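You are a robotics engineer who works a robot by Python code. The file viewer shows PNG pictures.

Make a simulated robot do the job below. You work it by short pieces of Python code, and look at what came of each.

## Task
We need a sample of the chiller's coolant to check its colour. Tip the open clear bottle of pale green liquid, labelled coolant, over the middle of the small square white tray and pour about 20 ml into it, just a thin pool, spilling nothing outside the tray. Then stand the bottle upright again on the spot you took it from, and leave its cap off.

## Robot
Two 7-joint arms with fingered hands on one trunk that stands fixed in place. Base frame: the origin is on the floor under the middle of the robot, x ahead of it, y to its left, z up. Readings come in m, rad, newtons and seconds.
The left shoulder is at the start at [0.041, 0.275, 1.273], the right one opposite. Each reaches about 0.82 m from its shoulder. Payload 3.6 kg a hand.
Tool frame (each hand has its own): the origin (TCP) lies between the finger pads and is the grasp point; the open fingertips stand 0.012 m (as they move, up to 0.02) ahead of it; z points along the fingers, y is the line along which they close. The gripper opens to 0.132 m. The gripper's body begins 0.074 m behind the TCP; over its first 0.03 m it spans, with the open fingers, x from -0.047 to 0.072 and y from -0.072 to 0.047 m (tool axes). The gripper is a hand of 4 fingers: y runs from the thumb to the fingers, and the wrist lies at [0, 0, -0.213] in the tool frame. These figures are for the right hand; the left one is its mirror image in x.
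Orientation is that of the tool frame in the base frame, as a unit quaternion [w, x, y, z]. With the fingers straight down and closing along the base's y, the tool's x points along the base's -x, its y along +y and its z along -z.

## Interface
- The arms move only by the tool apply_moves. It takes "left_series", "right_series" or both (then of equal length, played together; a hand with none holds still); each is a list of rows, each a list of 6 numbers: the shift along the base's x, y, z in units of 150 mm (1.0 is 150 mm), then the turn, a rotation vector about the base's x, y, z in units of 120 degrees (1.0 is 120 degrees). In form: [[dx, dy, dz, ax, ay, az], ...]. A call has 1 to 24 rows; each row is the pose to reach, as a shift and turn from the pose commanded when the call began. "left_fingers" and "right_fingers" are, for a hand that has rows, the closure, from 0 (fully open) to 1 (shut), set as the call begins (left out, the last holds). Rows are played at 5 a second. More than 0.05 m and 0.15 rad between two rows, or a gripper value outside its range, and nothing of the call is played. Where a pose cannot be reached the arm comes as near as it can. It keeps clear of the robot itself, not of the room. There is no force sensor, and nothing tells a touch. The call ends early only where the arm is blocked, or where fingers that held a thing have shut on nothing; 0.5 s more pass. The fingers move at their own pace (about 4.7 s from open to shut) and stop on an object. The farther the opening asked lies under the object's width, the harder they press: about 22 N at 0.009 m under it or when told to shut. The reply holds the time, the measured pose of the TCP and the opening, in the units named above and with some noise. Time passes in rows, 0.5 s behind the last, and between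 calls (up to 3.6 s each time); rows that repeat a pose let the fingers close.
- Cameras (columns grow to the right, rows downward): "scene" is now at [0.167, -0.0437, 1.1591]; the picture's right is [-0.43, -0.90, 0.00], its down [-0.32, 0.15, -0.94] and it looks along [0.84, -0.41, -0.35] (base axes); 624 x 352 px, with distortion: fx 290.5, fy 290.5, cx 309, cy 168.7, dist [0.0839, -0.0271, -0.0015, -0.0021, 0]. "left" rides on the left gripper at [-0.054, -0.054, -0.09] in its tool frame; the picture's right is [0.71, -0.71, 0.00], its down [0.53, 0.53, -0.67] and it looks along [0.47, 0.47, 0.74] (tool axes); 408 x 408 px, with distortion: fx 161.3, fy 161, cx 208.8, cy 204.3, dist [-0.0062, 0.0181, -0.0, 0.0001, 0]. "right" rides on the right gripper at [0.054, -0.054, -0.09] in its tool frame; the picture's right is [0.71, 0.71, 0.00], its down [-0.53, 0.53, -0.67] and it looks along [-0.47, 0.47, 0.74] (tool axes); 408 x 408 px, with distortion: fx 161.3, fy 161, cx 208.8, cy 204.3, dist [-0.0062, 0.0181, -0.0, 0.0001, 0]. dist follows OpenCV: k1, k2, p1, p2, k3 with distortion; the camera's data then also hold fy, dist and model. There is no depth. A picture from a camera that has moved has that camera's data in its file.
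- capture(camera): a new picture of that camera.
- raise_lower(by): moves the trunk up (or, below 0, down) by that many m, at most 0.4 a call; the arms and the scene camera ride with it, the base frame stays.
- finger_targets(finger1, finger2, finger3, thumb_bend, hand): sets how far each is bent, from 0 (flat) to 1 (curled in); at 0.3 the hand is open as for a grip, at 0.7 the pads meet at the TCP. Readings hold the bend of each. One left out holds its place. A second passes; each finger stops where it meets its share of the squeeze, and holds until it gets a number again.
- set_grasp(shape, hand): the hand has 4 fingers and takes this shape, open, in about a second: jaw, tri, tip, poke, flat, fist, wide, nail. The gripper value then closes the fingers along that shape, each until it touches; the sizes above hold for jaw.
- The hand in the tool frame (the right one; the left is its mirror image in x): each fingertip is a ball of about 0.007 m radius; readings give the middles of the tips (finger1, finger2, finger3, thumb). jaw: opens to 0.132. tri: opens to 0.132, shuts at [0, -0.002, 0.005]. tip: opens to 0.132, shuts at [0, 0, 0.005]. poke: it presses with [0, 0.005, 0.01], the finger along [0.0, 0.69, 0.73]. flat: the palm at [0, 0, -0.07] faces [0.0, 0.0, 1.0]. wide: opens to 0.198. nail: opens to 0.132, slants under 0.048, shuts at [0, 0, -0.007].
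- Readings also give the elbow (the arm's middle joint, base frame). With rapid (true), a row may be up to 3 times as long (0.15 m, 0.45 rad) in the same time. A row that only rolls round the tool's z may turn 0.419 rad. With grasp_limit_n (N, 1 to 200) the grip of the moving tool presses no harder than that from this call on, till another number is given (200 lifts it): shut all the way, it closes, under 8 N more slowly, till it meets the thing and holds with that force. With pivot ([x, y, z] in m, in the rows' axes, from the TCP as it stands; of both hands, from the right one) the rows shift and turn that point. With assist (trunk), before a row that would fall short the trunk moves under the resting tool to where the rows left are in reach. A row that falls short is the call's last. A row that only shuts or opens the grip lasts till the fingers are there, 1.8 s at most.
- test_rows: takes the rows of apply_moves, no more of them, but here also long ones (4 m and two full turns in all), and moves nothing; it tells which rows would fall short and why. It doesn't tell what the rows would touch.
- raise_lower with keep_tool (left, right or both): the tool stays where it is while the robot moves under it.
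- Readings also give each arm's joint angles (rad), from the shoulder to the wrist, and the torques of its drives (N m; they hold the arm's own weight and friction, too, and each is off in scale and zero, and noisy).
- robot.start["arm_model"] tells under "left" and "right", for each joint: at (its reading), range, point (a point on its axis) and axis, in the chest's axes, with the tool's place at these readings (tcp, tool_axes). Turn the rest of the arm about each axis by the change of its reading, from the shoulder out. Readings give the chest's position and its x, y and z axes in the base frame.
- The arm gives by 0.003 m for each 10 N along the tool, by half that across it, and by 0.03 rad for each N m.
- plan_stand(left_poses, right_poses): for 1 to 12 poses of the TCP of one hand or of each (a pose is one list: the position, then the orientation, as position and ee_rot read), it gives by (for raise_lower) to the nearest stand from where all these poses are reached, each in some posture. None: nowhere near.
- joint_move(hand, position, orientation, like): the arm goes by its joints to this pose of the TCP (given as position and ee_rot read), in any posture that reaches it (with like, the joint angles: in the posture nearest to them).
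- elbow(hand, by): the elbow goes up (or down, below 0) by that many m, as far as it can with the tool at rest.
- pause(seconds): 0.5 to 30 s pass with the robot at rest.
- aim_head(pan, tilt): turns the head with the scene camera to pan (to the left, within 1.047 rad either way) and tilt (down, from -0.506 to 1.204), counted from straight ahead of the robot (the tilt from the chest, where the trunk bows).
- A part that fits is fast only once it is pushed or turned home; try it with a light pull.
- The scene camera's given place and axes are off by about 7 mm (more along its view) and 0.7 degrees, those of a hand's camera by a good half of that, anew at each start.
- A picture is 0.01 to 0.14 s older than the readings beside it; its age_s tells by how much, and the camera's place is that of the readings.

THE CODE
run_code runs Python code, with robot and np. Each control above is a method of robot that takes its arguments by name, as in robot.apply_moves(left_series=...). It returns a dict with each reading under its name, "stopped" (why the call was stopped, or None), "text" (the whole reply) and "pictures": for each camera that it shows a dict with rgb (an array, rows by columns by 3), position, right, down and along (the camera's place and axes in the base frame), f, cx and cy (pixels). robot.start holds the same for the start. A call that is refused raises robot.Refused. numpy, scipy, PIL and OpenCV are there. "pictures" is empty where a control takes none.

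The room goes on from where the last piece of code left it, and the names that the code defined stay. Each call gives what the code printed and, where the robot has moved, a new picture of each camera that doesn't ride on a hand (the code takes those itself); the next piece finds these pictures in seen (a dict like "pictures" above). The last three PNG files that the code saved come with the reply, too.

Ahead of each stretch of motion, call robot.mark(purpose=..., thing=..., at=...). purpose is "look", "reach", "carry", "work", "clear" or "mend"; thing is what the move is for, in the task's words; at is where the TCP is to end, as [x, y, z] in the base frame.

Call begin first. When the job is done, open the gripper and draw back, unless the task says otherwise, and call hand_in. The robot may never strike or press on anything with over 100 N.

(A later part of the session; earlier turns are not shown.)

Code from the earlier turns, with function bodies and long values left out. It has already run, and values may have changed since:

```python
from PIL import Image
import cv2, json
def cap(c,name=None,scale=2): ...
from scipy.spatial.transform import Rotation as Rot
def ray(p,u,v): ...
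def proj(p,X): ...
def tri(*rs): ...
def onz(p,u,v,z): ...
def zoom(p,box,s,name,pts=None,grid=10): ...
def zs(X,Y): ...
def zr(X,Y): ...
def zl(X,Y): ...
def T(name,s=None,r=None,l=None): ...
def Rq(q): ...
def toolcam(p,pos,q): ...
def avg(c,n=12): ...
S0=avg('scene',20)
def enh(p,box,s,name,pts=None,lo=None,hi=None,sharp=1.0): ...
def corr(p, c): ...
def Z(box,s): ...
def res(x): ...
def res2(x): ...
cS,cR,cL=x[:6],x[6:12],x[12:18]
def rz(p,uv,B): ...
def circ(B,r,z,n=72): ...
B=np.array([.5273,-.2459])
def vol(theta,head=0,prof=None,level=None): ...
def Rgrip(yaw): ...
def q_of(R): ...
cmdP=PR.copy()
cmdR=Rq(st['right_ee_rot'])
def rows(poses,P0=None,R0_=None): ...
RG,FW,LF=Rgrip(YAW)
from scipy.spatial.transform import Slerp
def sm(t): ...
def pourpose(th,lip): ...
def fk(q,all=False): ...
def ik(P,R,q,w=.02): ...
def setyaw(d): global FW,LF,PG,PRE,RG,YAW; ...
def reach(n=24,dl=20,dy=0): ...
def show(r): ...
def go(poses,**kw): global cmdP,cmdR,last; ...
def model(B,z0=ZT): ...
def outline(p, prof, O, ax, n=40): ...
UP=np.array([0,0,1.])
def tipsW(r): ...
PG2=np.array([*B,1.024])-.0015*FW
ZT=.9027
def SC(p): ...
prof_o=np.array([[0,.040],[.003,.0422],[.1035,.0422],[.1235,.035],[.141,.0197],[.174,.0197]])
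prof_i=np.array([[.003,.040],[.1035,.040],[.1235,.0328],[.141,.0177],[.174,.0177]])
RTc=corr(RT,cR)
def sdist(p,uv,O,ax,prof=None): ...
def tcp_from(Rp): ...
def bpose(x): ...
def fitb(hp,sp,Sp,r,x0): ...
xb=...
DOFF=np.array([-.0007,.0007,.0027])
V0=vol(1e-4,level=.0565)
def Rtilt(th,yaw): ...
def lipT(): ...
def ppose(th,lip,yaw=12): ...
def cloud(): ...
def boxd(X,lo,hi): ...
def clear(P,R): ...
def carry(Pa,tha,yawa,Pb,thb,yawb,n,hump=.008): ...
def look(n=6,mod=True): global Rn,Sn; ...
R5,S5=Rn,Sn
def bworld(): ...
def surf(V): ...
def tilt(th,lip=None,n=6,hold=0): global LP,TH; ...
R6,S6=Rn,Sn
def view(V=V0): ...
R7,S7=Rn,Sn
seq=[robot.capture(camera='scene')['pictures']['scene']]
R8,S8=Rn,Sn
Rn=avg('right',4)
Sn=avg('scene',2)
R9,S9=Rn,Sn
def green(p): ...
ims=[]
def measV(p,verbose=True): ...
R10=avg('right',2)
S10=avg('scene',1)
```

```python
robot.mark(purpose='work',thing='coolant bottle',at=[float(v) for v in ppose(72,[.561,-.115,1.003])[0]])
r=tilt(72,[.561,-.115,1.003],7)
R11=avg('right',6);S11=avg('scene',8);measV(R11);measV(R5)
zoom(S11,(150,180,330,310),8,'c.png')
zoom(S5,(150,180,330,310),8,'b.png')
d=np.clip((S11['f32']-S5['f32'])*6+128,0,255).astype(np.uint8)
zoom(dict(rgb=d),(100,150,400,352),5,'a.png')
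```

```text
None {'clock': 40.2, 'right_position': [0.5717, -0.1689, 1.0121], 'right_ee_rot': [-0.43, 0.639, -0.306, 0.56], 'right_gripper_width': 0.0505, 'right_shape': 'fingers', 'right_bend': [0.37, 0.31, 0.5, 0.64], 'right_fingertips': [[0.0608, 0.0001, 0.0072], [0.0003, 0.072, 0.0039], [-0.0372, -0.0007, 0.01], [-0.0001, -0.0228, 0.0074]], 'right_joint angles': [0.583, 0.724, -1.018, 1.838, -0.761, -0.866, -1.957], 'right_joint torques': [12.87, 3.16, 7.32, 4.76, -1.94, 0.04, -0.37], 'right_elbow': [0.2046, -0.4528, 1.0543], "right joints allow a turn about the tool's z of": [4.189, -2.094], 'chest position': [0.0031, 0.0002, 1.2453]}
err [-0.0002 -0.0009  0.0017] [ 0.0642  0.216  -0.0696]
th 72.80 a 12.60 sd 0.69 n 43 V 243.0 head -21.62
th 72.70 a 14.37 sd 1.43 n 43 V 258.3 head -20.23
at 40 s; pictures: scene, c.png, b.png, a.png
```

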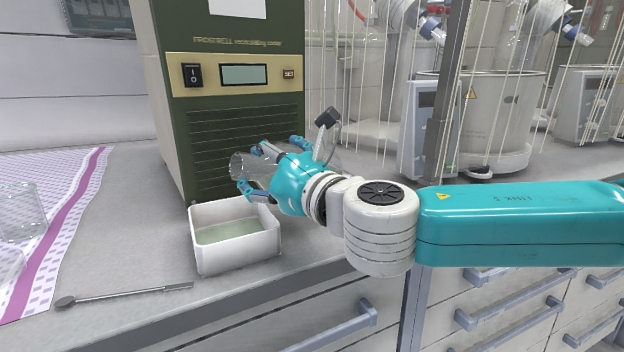

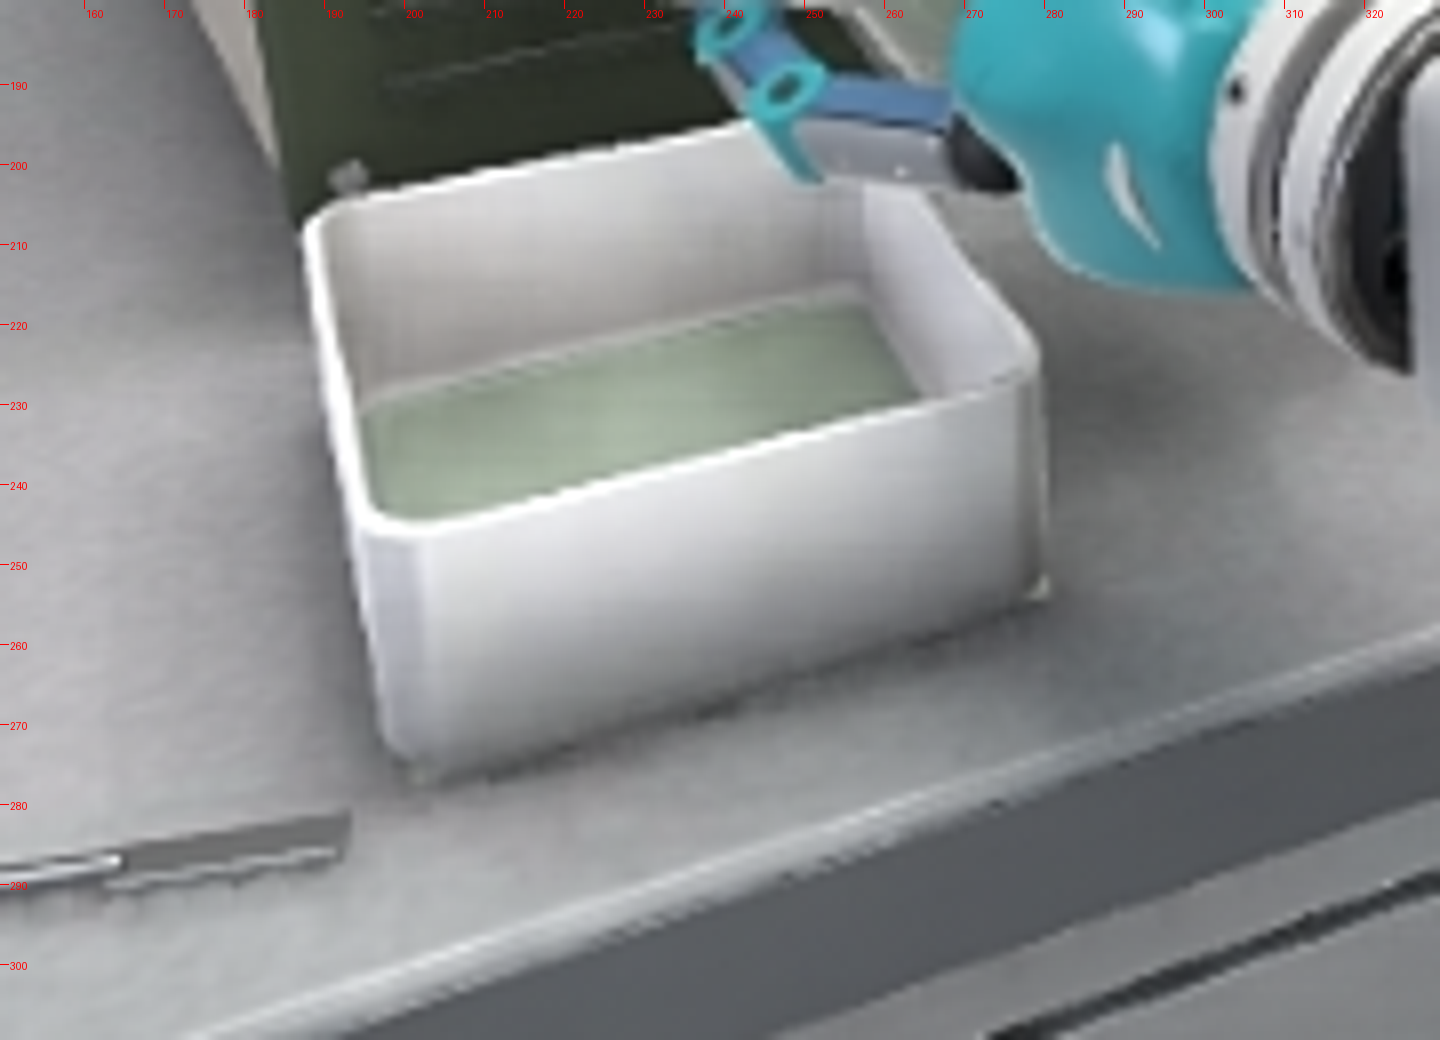

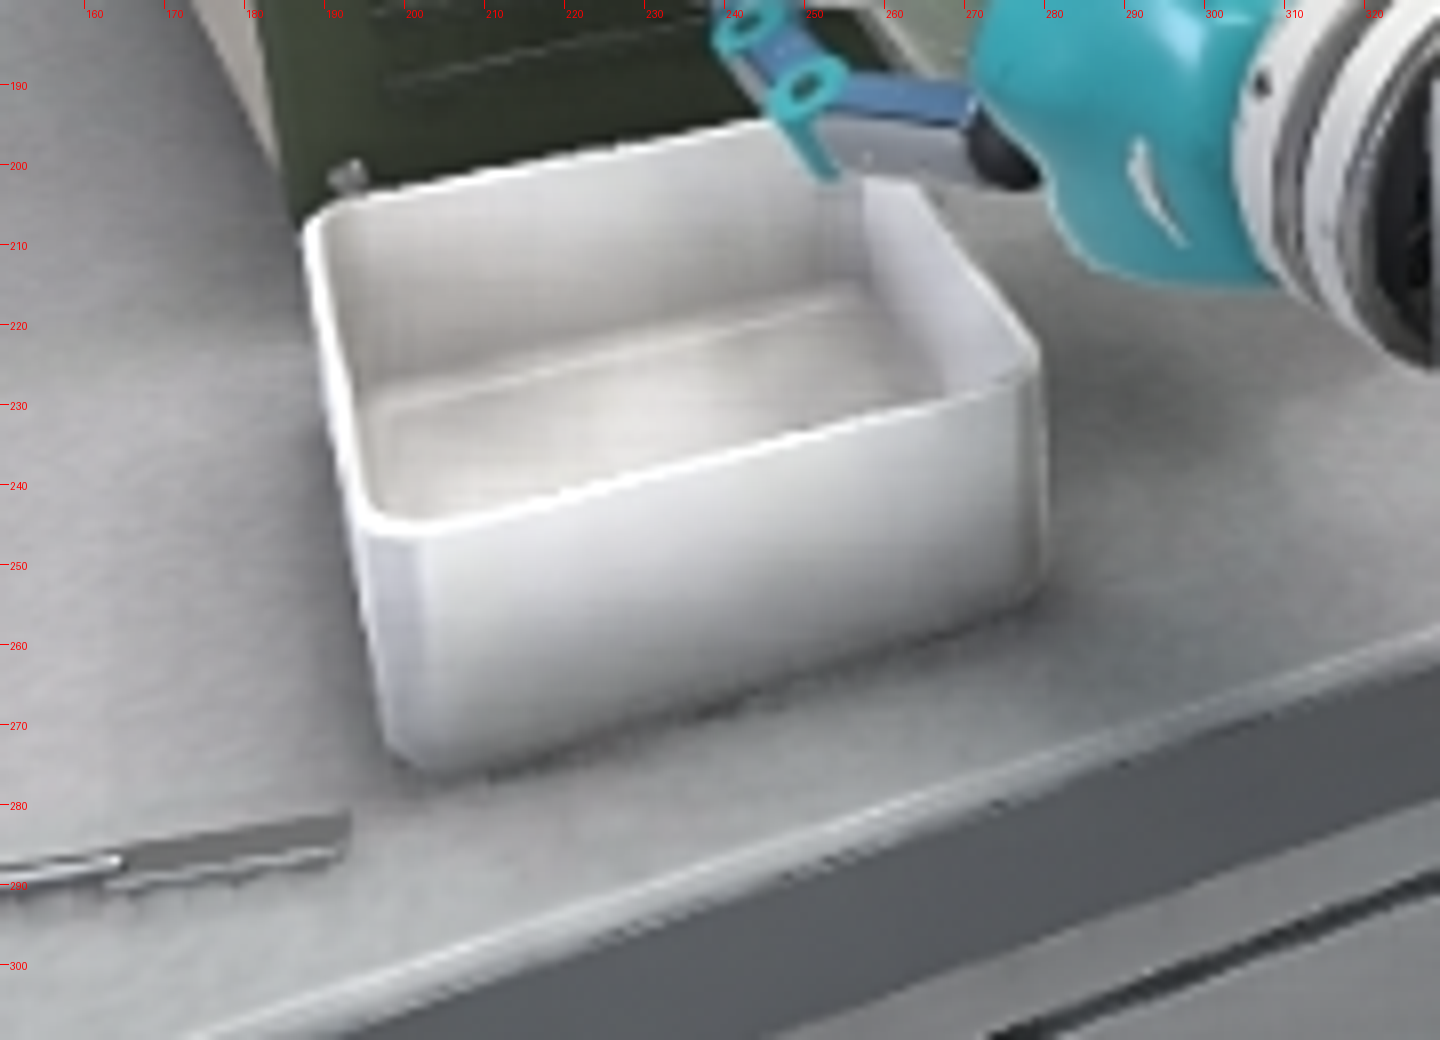

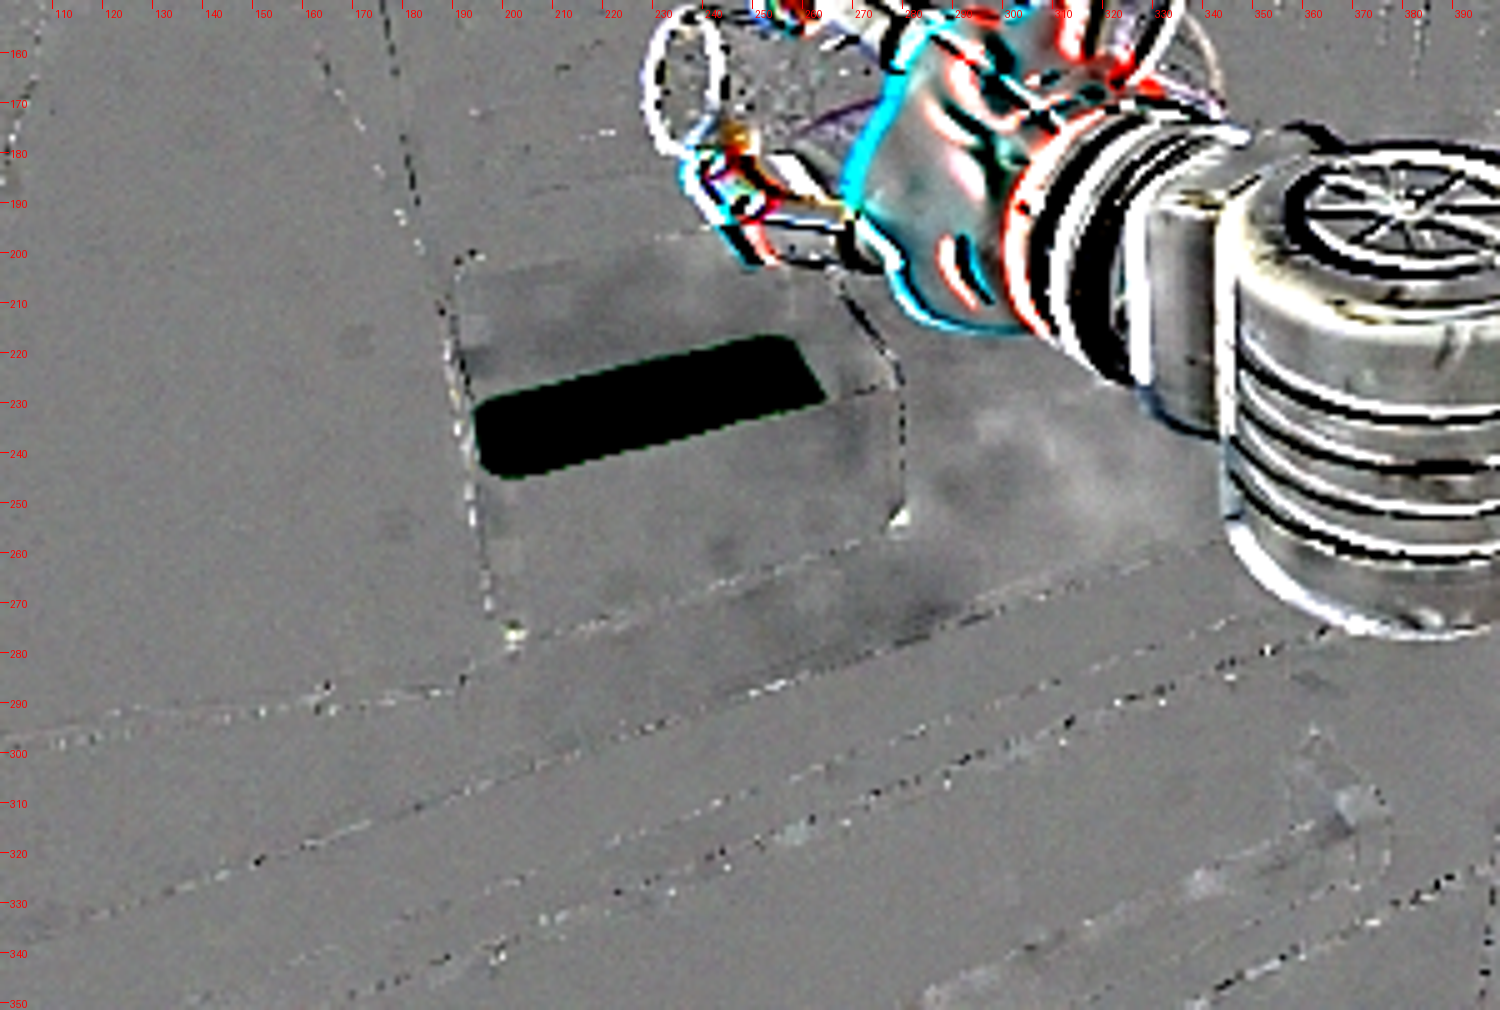

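```python
R12=avg('right',12);measV(R12)
ims=[]
for p in (R5,R12):
    g=green(p)[150:280,195:408];ims.append(cv2.resize(np.clip(g/.2*255+20,0,255).astype(np.uint8),None,fx=6,fy=6,interpolation=cv2.INTER_CUBIC))
Image.fromarray(np.vstack(ims)).save('a.png')
from scipy.ndimage import map_coordinates
def edge(g,p0,p1):
    s=np.linspace(0,1,200);u=p0[0]+(p1[0]-p0[0])*s;v=p0[1]+(p1[1]-p0[1])*s
    c=map_coordinates(g,[v,u],order=1);bg=np.median(c[:30]);fg=np.median(c[-30:]);t=bg+.4*(fg-bg);k=np.argmax(c>t)
    return u[k],v[k]
def planefit(p):
    g=cv2.GaussianBlur(green(p),(0,0),.6);O,ax=bpose(xb);up=tcp_from(p).inv().apply(UP);e1=up-ax*(up@ax);e1/=np.linalg.norm(e1);e2=np.cross(ax,e1)
    groups={'tip':[((198,v),(222,v)) for v in range(222,240,2)],'side':[((u,188-(u-250)*.25-8),(u,188-(u-250)*.25+16)) for u in range(284,294,2)],
     'sh':[((u,200-(u-228)*.7-10),(u,200-(u-228)*.7+14)) for u in range(222,236,2)],
     'bot':[((u,164+(u-360)*.6-8),(u,164+(u-360)*.6+14)) for u in list(range(362,380,2))+list(range(398,406,2))]}
    out=[];uvs=[]
    for k,ls in groups.items():
        Q=[]
        for a,b in ls:
            uv=edge(g,a,b);uvs.append(uv);o,d=ray(RTc,*uv);t=np.linspace(.05,.3,10000);X=o+t[:,None]*d-O;h=X@ax;r=np.linalg.norm(X-h[:,None]*ax,axis=1)
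            ins=np.where((r<np.interp(h,*prof_i.T))&(h>.003))[0];X=X[ins[-1]];Q.append([X@ax,X@e2,X@e1])
        Q=np.array(Q);th=np.arccos(up@ax);lv=Q[:,0]*np.cos(th)+Q[:,2]*np.sin(th);print(k,(lv*1000).round(1),round(vol(th,level=lv.mean()),1));out.append(Q)
    Q=np.vstack(out);c=np.linalg.lstsq(np.c_[np.ones(len(Q)),Q[:,:2]],Q[:,2],rcond=None)[0];th=np.arctan2(1,-c[1]);print('plane',np.degrees(th),np.degrees(c[2]),vol(th,level=c[0]*np.sin(th)))
    return uvs
enh(R5,(190,140,408,280),6,'b.png',pts=planefit(R5));planefit(R11);enh(R12,(190,140,408,280),6,'c.png',pts=planefit(R12))
```

```text
th 72.80 a 12.61 sd 0.65 n 43 V 243.1 head -21.61
tip [14.  13.7 13.1 12.9 13.1 12.9 12.8 13.8 14.3] 246.4
side [12.2 11.9 11.7 12.1 12.7] 234.4
sh [13.3 13.5 14.2 14.1 14.  13.7 13.8] 250.5
bot [14.1 14.4 14.4 14.5 14.4 14.5 14.4 13.6 13.7 15.4 15.4 15.1 15.4] 257.9
plane 72.1909159481069 -1.810014390764347 255.88023802463883
tip [10.1  9.9  9.4  9.3  9.6  9.3  9.1  9.6 10.5] 212.0
side [8.  9.3 9.3 9.3 9.8] 207.5
sh [11.3 10.9 10.5 11.3 11.2 11.1 11.1] 225.2
bot [12.6 13.  13.2 13.3 13.3 12.9 12.5 12.7 12.4 14.1 14.2 14.  14.1] 246.1
plane 71.38586192366922 -2.183758921194396 234.63197398131086
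tip [10.3  9.7  9.2  9.2  9.7  9.5  9.2  9.5 10.5] 212.0
side [7.9 9.6 9.5 9.3 9.8] 208.2
sh [11.2 10.7 10.5 11.2 11.2 11.1 11.3] 224.9
bot [12.6 12.9 13.2 13.5 13.4 13.  12.5 12.6 12.6 14.2 14.2 14.  14.1] 246.4
plane 71.36188882908262 -2.141020394155737 234.715324584891
at 40 s; pictures: a.png, b.png, c.png
```

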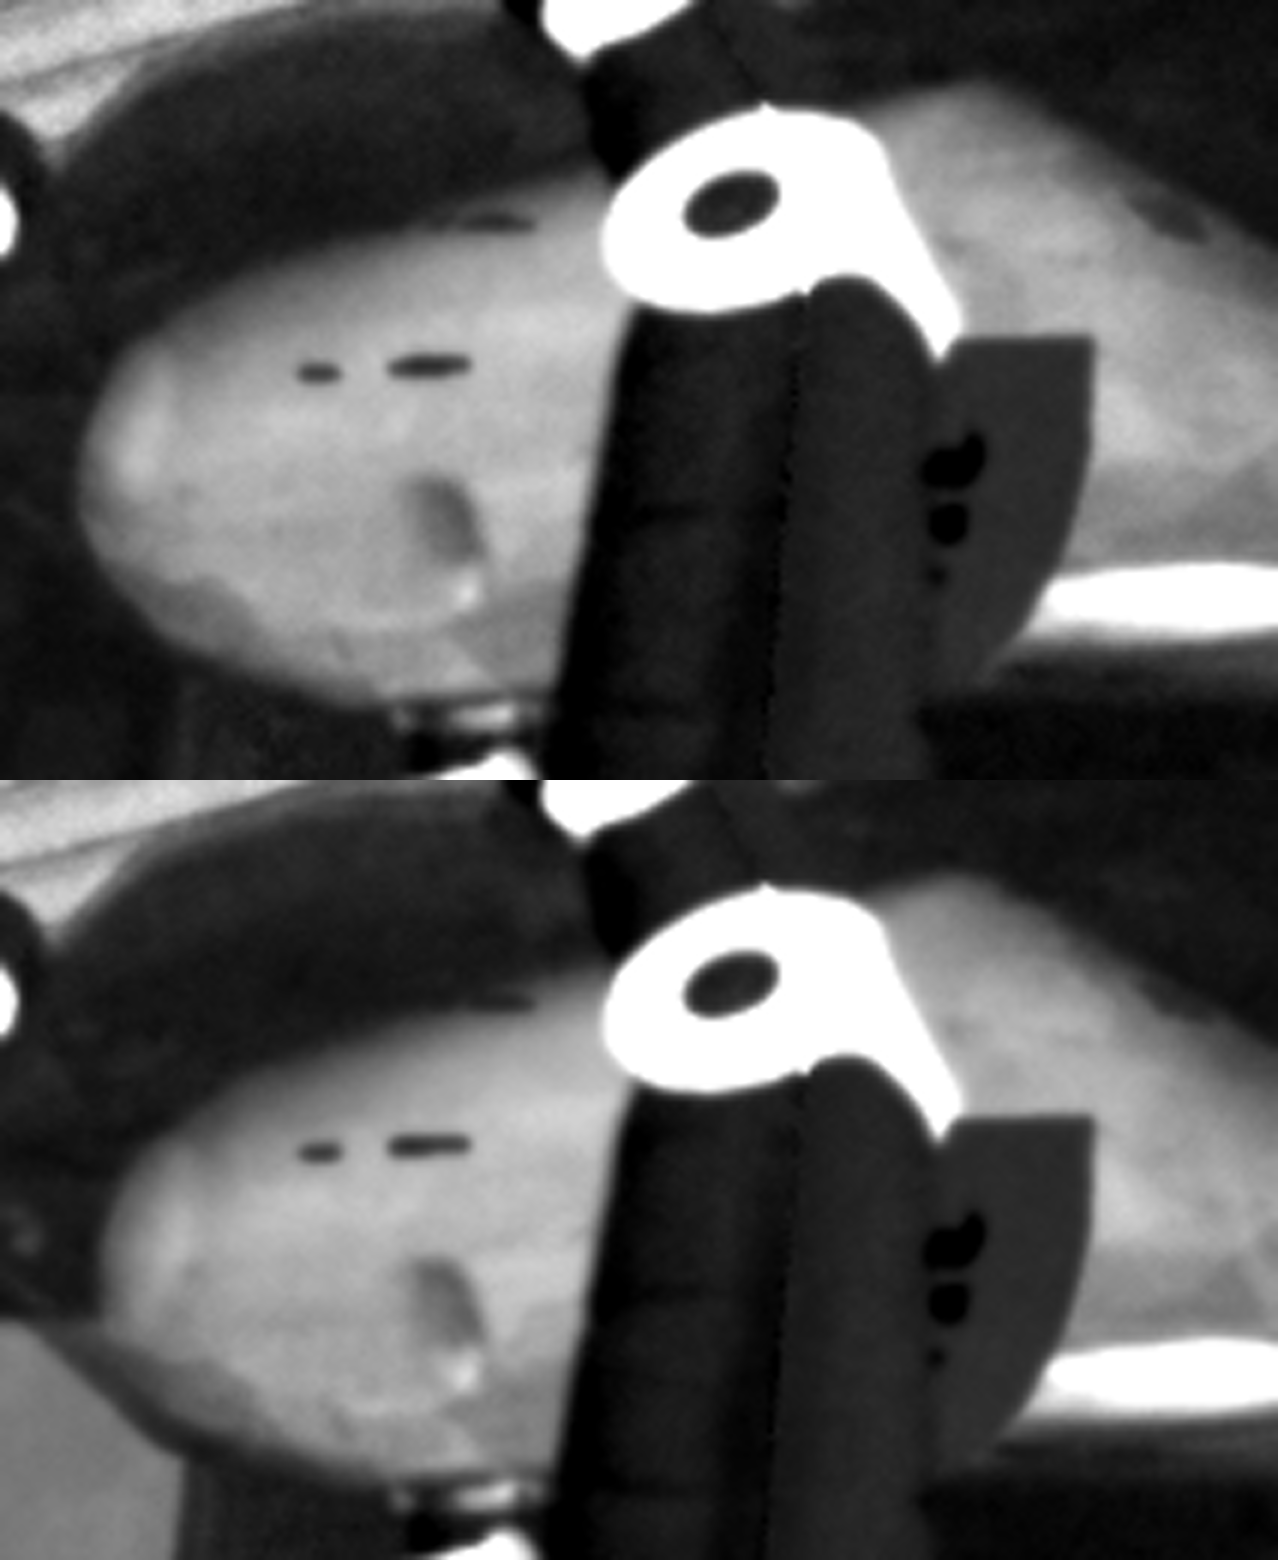

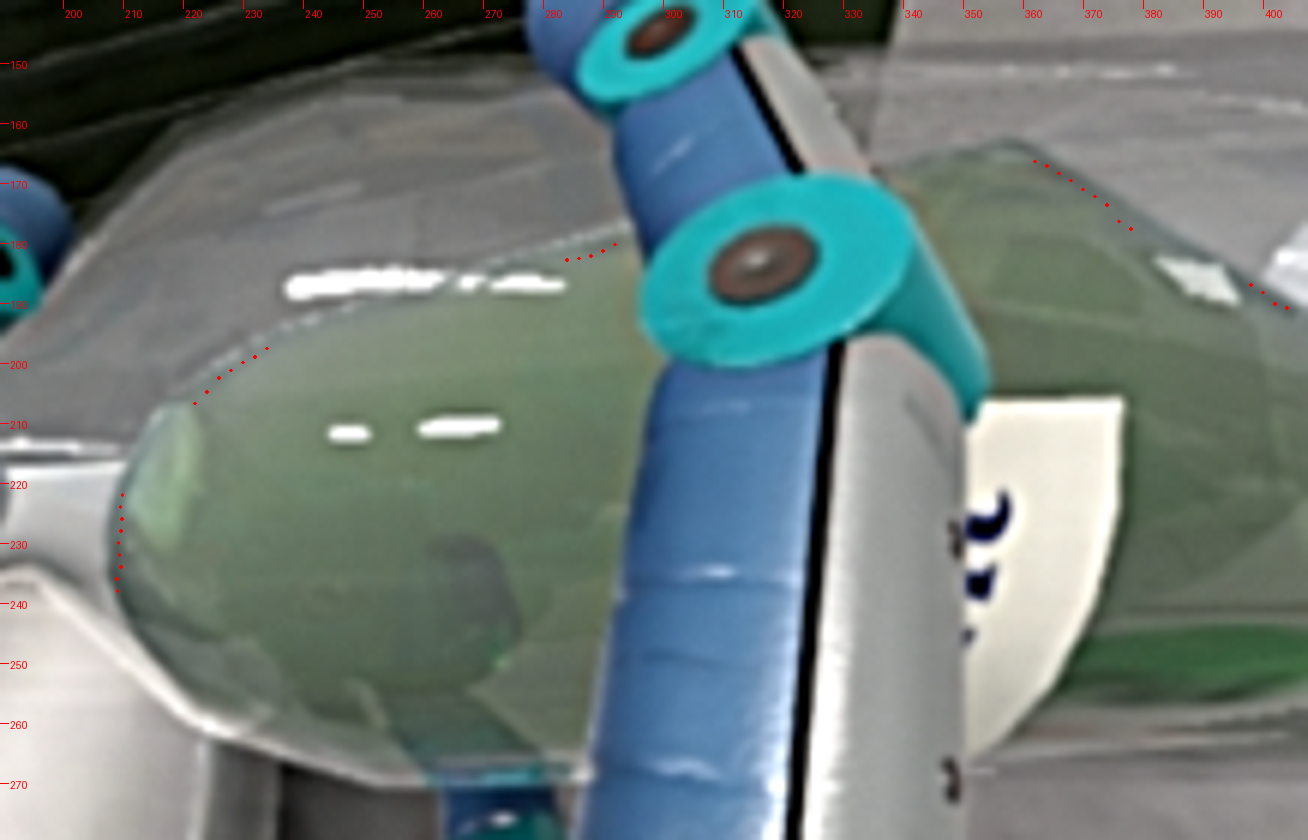

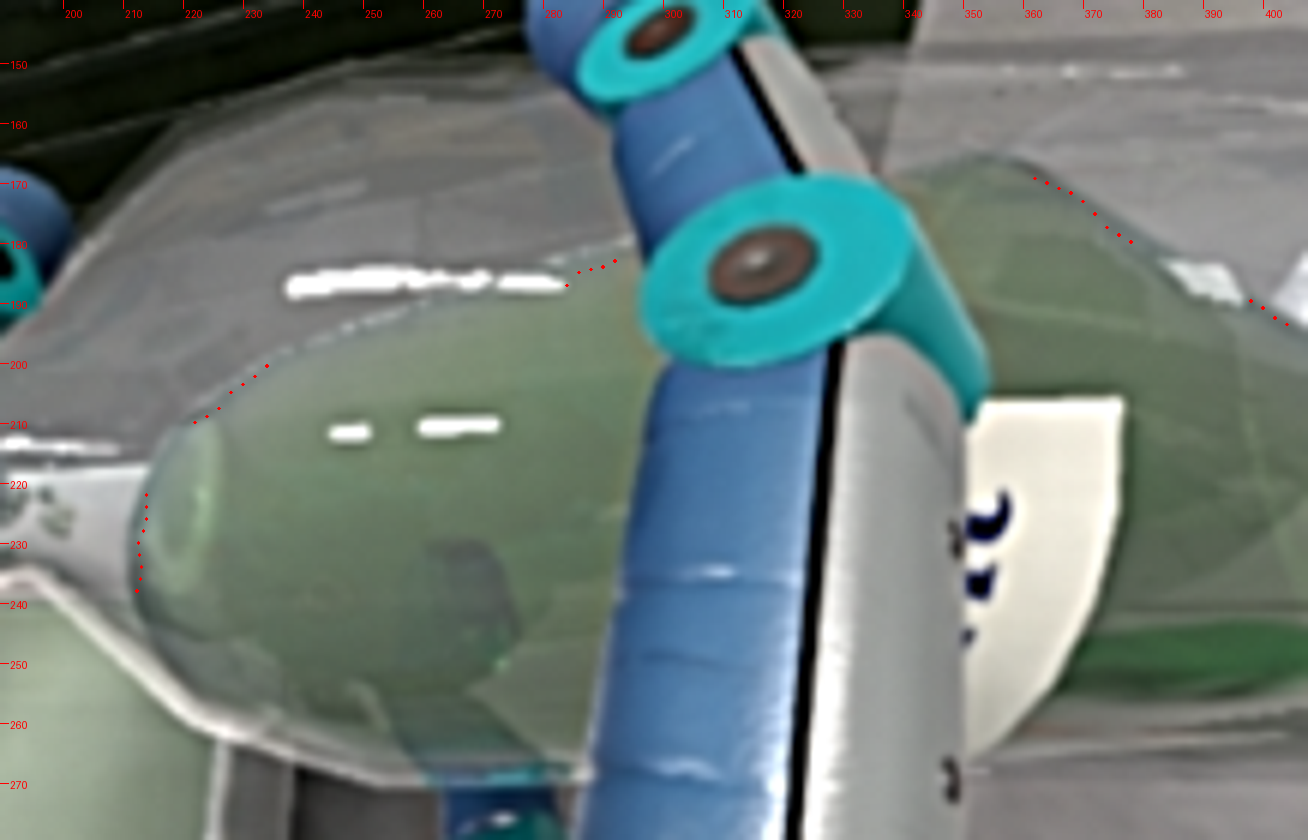

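```python
O,ax=bpose(xb)
a=RG.apply(ax);RS=Rot.from_rotvec(np.cross(a,UP)*.9)*RG
PS=np.array([*B,ZT])-RS.apply(O)-DOFF;print(PS,PG2)
robot.mark(purpose='carry',thing='coolant bottle',at=[float(v) for v in PS])
Pa=cmdP.copy();sl=Slerp([0,1],Rot.concatenate([cmdR,RS]));ps=[]
n=24;PE=PS+np.array([0,0,.008])
for i in range(1,n+1):
    t=i/n;s=sm(t/.9)
    P=Pa+(PE-Pa)*s;u=sm(t);P[2]=Pa[2]+(PE[2]-Pa[2])*u+.027*np.sin(np.pi*u)**.9 if i<n else PE[2]
    ps.append((P,sl(s)))
cl=[clear(*p) for p in ps]
for (P,R),c in list(zip(ps,cl))[1::2]: print(P,{k:float(v) for k,v in c.items()})
t=robot.test_rows(right_series=rows(ps))['text'];print(t)
assert t.startswith('every') and min(c['tray'] for c in cl)>.014 and min(c['table'] for c in cl)>.006 and min(c['table'] for c in cl[:20])>.012
r=go(ps)
R13=avg('right',8);S13=avg('scene',8)
zoom(R13,(100,110,408,300),5,'a.png',pts=proj(RTc,outline(RTc,prof_o,O,ax)),grid=20)
zoom(S13,(260,105,440,260),7,'c.png',pts=proj(corr(S13,cS),model(B,.908)))
```

```text
[ 0.5282 -0.2522  1.0261] [ 0.5259 -0.2464  1.024 ]
[ 0.5708 -0.17    1.013 ] {'tray': 0.019, 'table': 0.028, 'cap': 0.051, 'chill': 0.04, 'adap': 0.054}
[ 0.568  -0.1756  1.0193] {'tray': 0.024, 'table': 0.026, 'cap': 0.049, 'chill': 0.044, 'adap': 0.056}
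[ 0.5637 -0.1839  1.0278] {'tray': 0.028, 'table': 0.024, 'cap': 0.046, 'chill': 0.049, 'adap': 0.055}
[ 0.5583 -0.1941  1.0368] {'tray': 0.031, 'table': 0.021, 'cap': 0.044, 'chill': 0.057, 'adap': 0.051}
[ 0.5525 -0.2054  1.0445] {'tray': 0.035, 'table': 0.019, 'cap': 0.042, 'chill': 0.065, 'adap': 0.043}
[ 0.5464 -0.2171  1.0492] {'tray': 0.039, 'table': 0.017, 'cap': 0.037, 'chill': 0.075, 'adap': 0.038}
[ 0.5406 -0.2282  1.0503] {'tray': 0.043, 'table': 0.016, 'cap': 0.032, 'chill': 0.084, 'adap': 0.041}
[ 0.5355 -0.2381  1.0482] {'tray': 0.046, 'table': 0.015, 'cap': 0.03, 'chill': 0.093, 'adap': 0.049}
[ 0.5314 -0.2459  1.0441] {'tray': 0.043, 'table': 0.014, 'cap': 0.032, 'chill': 0.1, 'adap': 0.058}
[ 0.5289 -0.2509  1.0395] {'tray': 0.041, 'table': 0.013, 'cap': 0.035, 'chill': 0.105, 'adap': 0.064}
[ 0.5282 -0.2522  1.0358] {'tray': 0.041, 'table': 0.01, 'cap': 0.036, 'chill': 0.106, 'adap': 0.065}
[ 0.5282 -0.2522  1.0341] {'tray': 0.041, 'table': 0.008, 'cap': 0.036, 'chill': 0.106, 'adap': 0.065}
every row is in reach
right fingertips at the last pose, as now bent (base frame): [[0.548, -0.29, 0.992], [0.515, -0.202, 0.986], [0.529, -0.223, 1.063], [0.541, -0.265, 1.052]]
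None {'clock': 45.3, 'right_position': [0.5286, -0.2533, 1.0378], 'right_ee_rot': [0.685, -0.368, 0.609, -0.158], 'right_gripper_width': 0.0504, 'right_shape': 'fingers', 'right_bend': [0.36, 0.31, 0.5, 0.64], 'right_fingertips': [[0.0608, 0.0001, 0.0072], [0.0003, 0.072, 0.0039], [-0.0372, -0.0007, 0.01], [-0.0001, -0.0228, 0.0074]], 'right_joint angles': [0.166, 0.799, -0.497, 2.037, -0.492, -0.428, -1.096], 'right_joint torques': [8.75, 4.86, 6.5, 5.88, -0.89, 0.7, 0.03], 'right_elbow': [0.094, -0.4942, 1.0265], "right joints allow a turn about the tool's z of": [4.014, -3.316], 'chest position': [0.0029, 0.0001, 1.2448]}
err [ 0.0004 -0.0011  0.0037] [-0.0131  0.1344  0.1503]
at 45 s; pictures: scene, a.png, c.png
```

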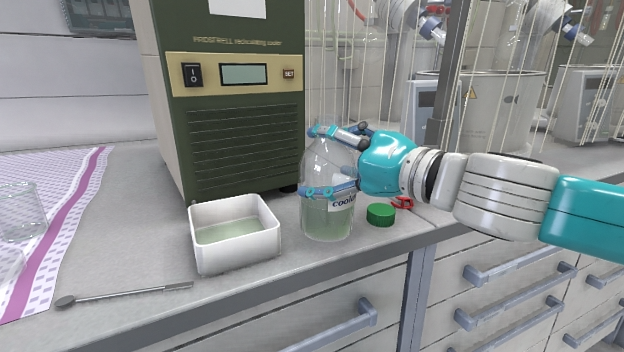

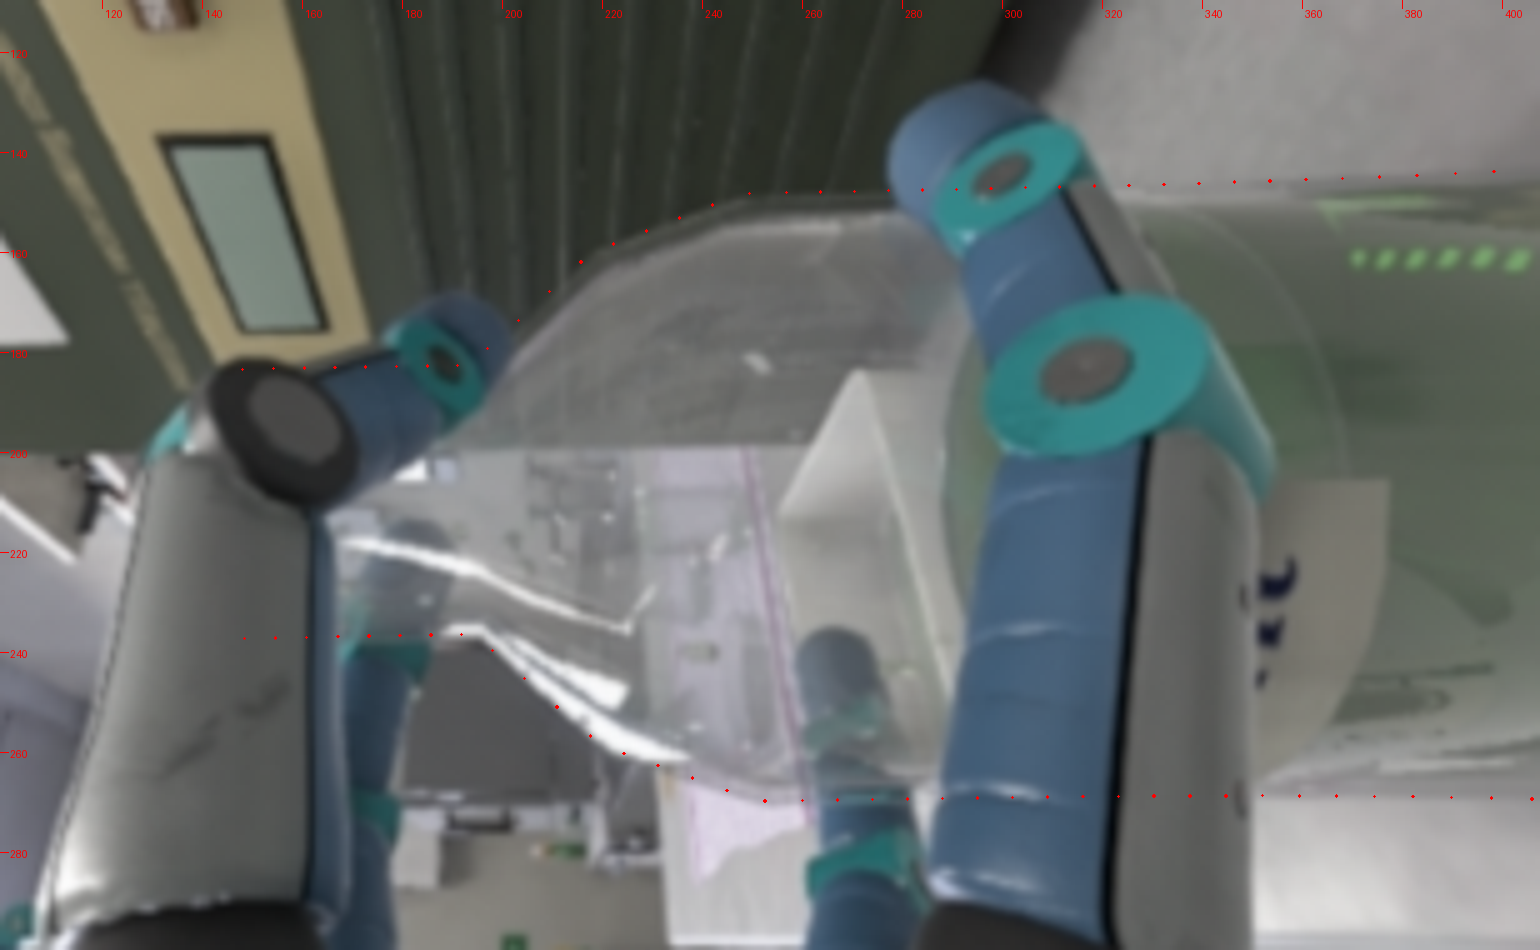

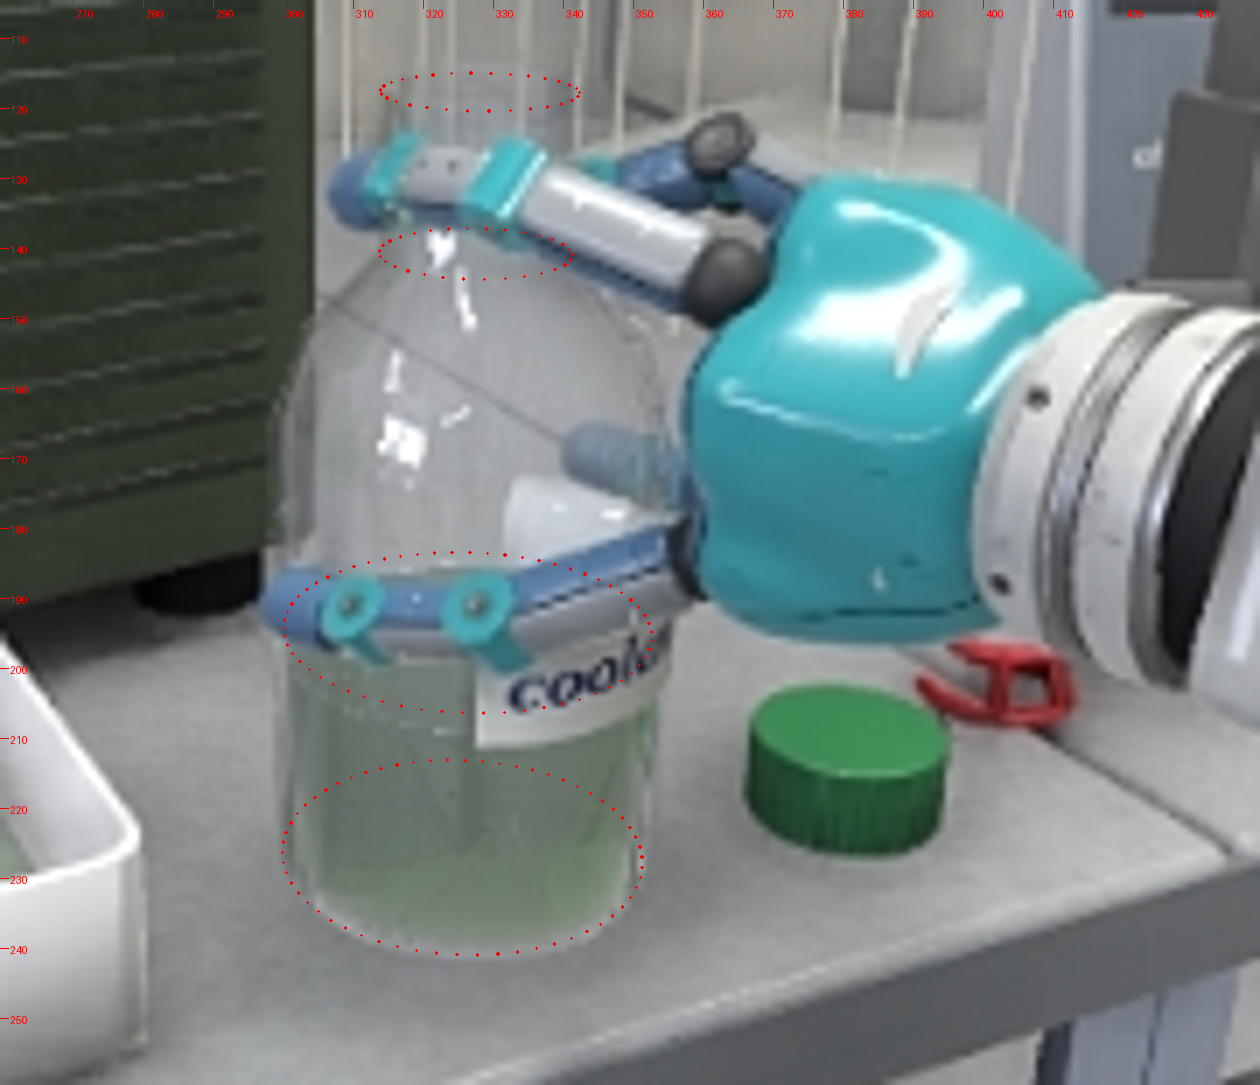

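```python
P0=cmdP.copy()
r=go([(P0+np.array([0,.001,-.0092])*s,RS) for s in (.3,.6,.82,.95,1)])
S14=avg('scene',6)
zoom(S14,(260,105,440,260),7,'c.png',pts=proj(corr(S14,cS),model(B,.9)))
```

```text
None {'clock': 46.4, 'right_position': [0.5281, -0.2511, 1.0293], 'right_ee_rot': [0.686, -0.369, 0.607, -0.16], 'right_gripper_width': 0.0504, 'right_shape': 'fingers', 'right_bend': [0.36, 0.31, 0.5, 0.64], 'right_fingertips': [[0.0608, 0.0001, 0.0072], [0.0003, 0.072, 0.0039], [-0.0372, -0.0007, 0.01], [-0.0001, -0.0228, 0.0074]], 'right_joint angles': [0.15, 0.771, -0.492, 2.016, -0.524, -0.405, -1.094], 'right_joint torques': [6.78, 4.5, 4.78, 5.04, -0.58, 0.72, 0.0], 'right_elbow': [0.0891, -0.4856, 1.0196], "right joints allow a turn about the tool's z of": [4.189, -3.316], 'chest position': [0.0028, 0.0001, 1.2449]}
err [-0.0001  0.0001  0.0044] [-0.2255 -0.1581  0.1653]
at 46 s; pictures: scene, c.png
```

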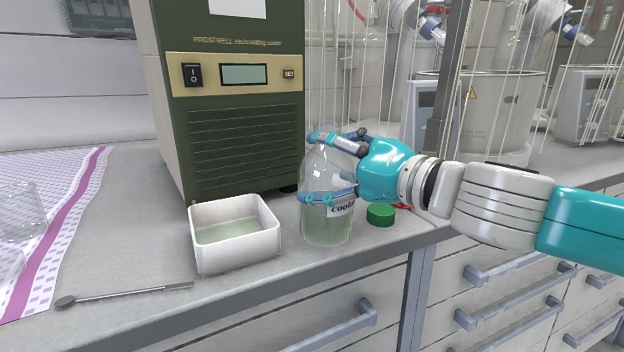

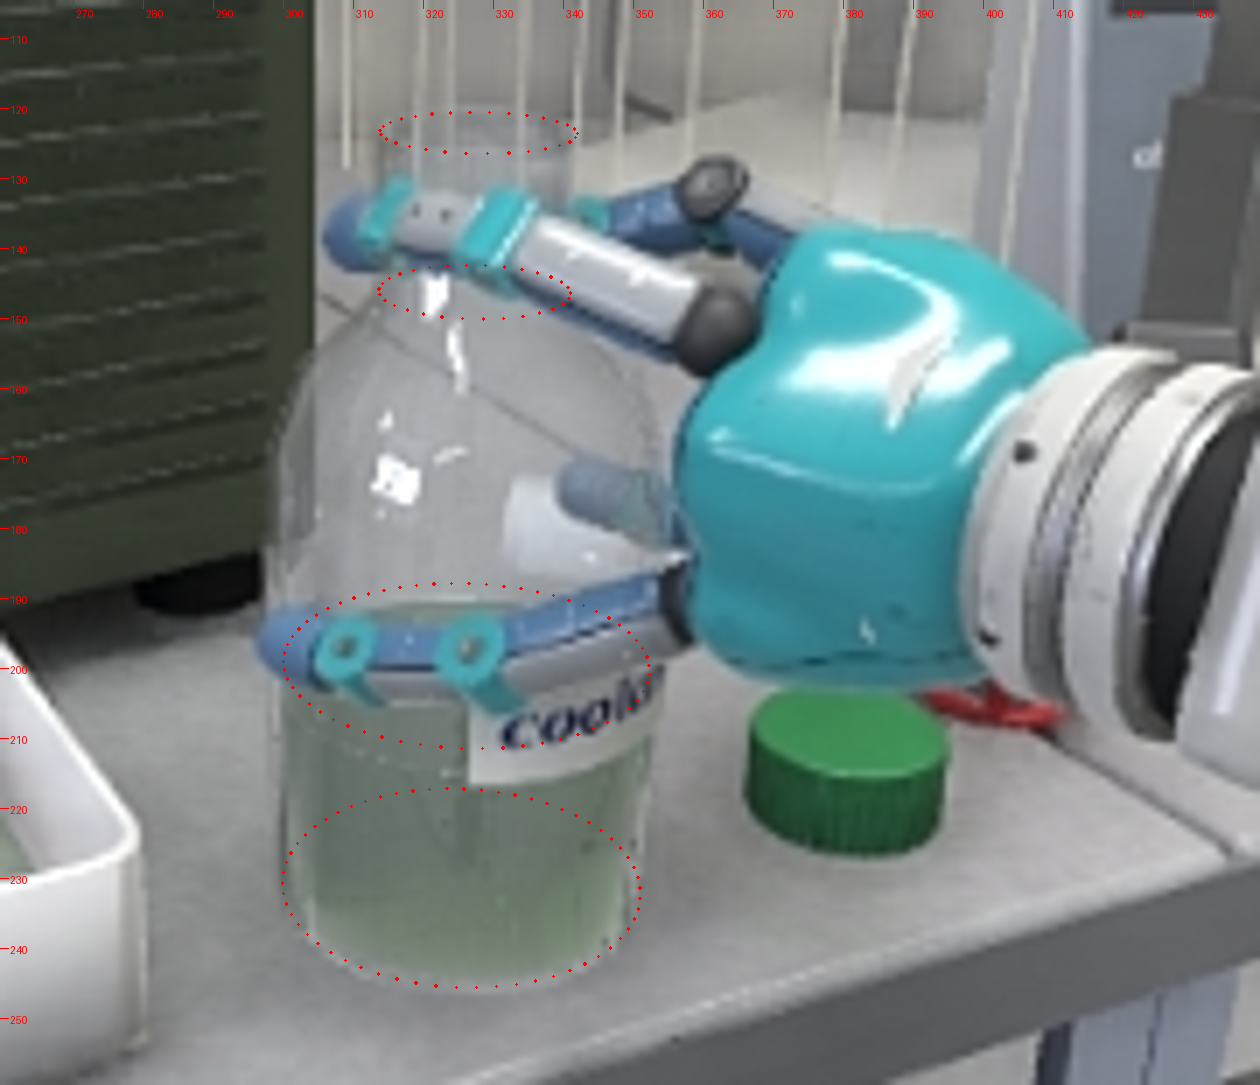

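```python
PEND=cmdP-.11*FW+np.array([0,-.012,0])
robot.mark(purpose='clear',thing='coolant bottle',at=[float(v) for v in PEND])
r=robot.finger_targets(finger1=.19,finger2=.12,finger3=.33,thumb_bend=.36,hand='right');show(r);last=r
S15=avg('scene',4)
zoom(S15,(260,105,440,260),7,'c.png',pts=proj(corr(S15,cS),model(B,.9)))
P0=cmdP.copy()
back=[(P0-.11*FW*sm(i/9)+np.array([0,-.012,0])*sm((i-5)/4),RS) for i in range(1,10)]
print(robot.test_rows(right_series=rows(back))['text'])
```

```text
None {'clock': 48.1, 'right_position': [0.5279, -0.249, 1.0271], 'right_ee_rot': [0.685, -0.369, 0.608, -0.159], 'right_gripper_width': 0.089, 'right_shape': 'fingers', 'right_bend': [0.19, 0.12, 0.33, 0.33], 'right_fingertips': [[0.0839, -0.0007, 0.0], [0.0006, 0.0914, -0.0062], [-0.0666, 0.0, 0.0049], [-0.0004, -0.0613, 0.0056]], 'right_joint angles': [0.15, 0.766, -0.494, 2.011, -0.527, -0.401, -1.094], 'right_joint torques': [6.78, 4.71, 4.21, 4.17, -0.42, 0.34, 0.01], 'right_elbow': [0.0877, -0.4854, 1.0204], 'chest position': [0.0026, -0.0002, 1.2448]}
every row is in reach
right fingertips at the last pose, as now bent (base frame): [[0.441, -0.353, 0.967], [0.397, -0.237, 0.964], [0.414, -0.251, 1.075], [0.442, -0.337, 1.07]]
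at 48 s; pictures: scene, c.png
```

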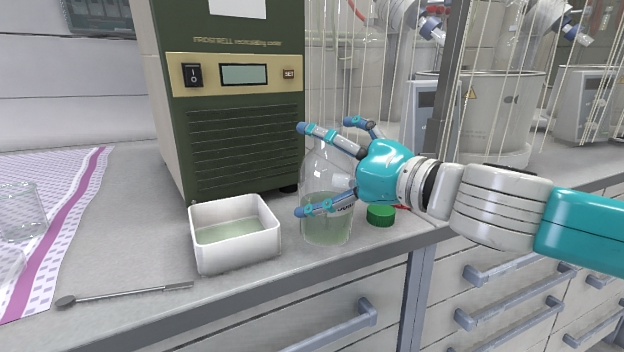

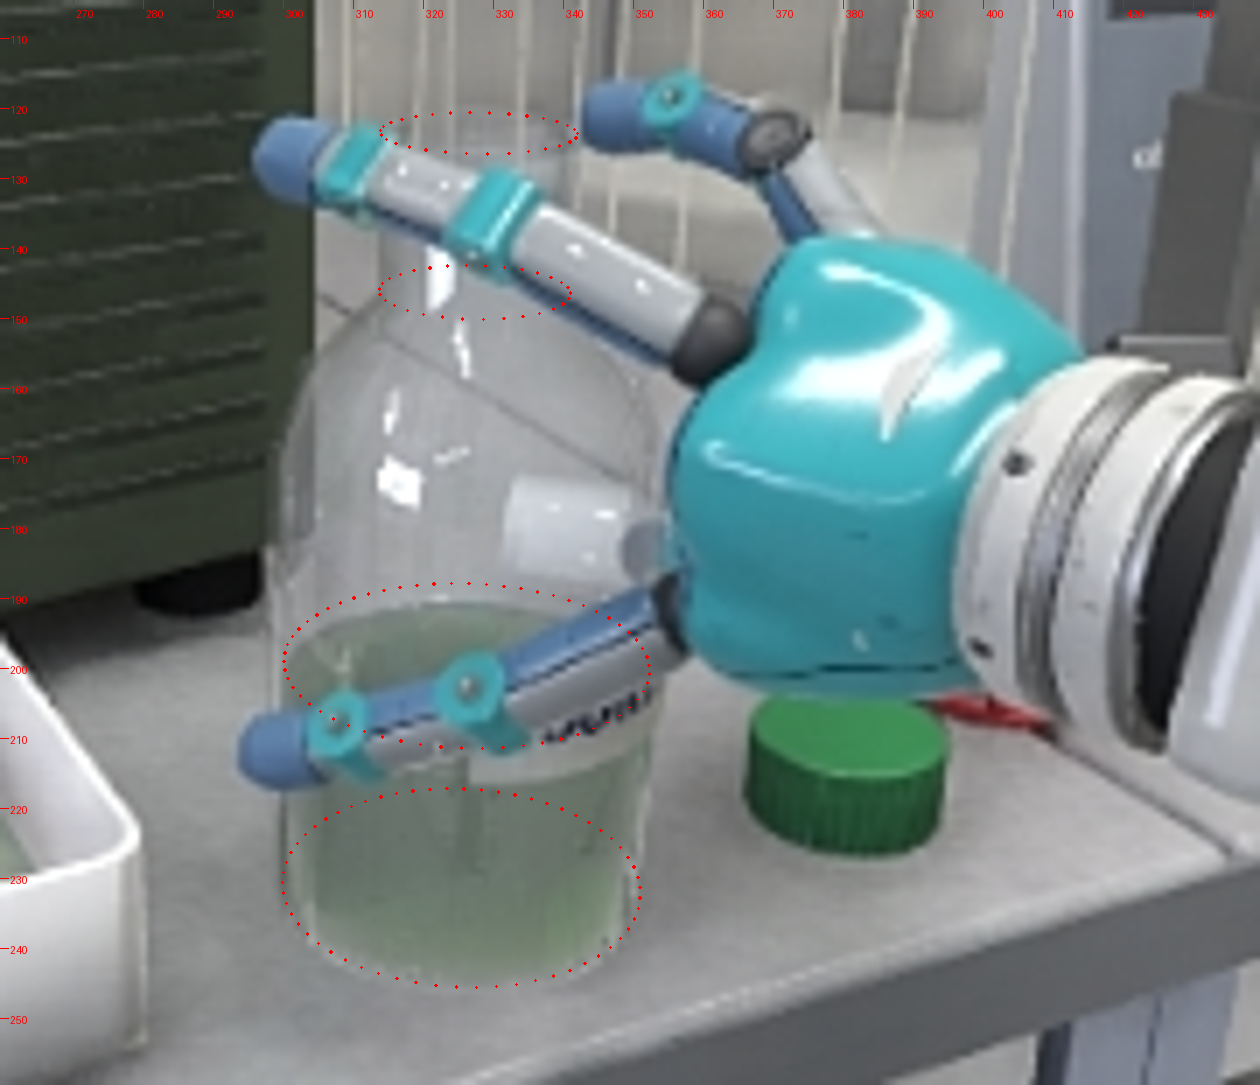

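```python
back=[(P0-.13*FW*sm(i/10)+np.array([0,-.02,0])*sm((i-5)/5),RS) for i in range(1,11)]
t=robot.test_rows(right_series=rows(back))['text'];print(t);assert t.startswith('every')
robot.mark(purpose='clear',thing='coolant bottle',at=[float(v) for v in back[-1][0]])
r=go(back)
S16=avg('scene',16);R16=avg('right',6);L16=avg('left',4)
def lvl(p):
    g=green(p);out=[];c_=corr(p,cS)
    for u in range(314,330):
        uv=edge(g,(u,183),(u,197));o,d=ray(c_,*uv);t=np.linspace(.3,.6,6000);X=o+t[:,None]*d
        out.append(X[np.where(np.linalg.norm(X[:,:2]-B,axis=1)<.04)[0][-1]][2])
    return np.median(out)
a,b=lvl(S0),lvl(S16);print(a,b,(a-b)*np.pi*.04**2*1e6)
zoom(S16,(150,105,430,310),6,'a.png')
zoom(L16,(130,0,280,110),8,'b.png')
zoom(R16,(130,80,340,260),6,'c.png')
```

```text
every row is in reach
right fingertips at the last pose, as now bent (base frame): [[0.422, -0.367, 0.967], [0.378, -0.251, 0.964], [0.395, -0.265, 1.075], [0.423, -0.351, 1.07]]
None {'clock': 50.4, 'right_position': [0.4046, -0.3113, 1.027], 'right_ee_rot': [0.685, -0.369, 0.607, -0.159], 'right_gripper_width': 0.0889, 'right_shape': 'fingers', 'right_bend': [0.19, 0.12, 0.33, 0.33], 'right_fingertips': [[0.0839, -0.0007, 0.0], [0.0006, 0.0914, -0.0062], [-0.0684, 0.0, 0.0049], [-0.0004, -0.0613, 0.0056]], 'right_joint angles': [-0.367, 0.831, -0.204, 2.288, -0.667, -0.215, -1.011], 'right_joint torques': [1.13, 5.18, 3.62, 4.17, -0.33, 0.29, 0.0], 'right_elbow': [-0.0556, -0.507, 1.041], "right joints allow a turn about the tool's z of": [6.109, -2.793], 'chest position': [0.0023, -0.0003, 1.2448]}
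err [0.0001 0.     0.0021] [-0.198  -0.0464  0.2257]
0.9554192603428893 0.9508483911562962 22.975694491393376
at 50 s; pictures: scene, a.png, b.png, c.png
```

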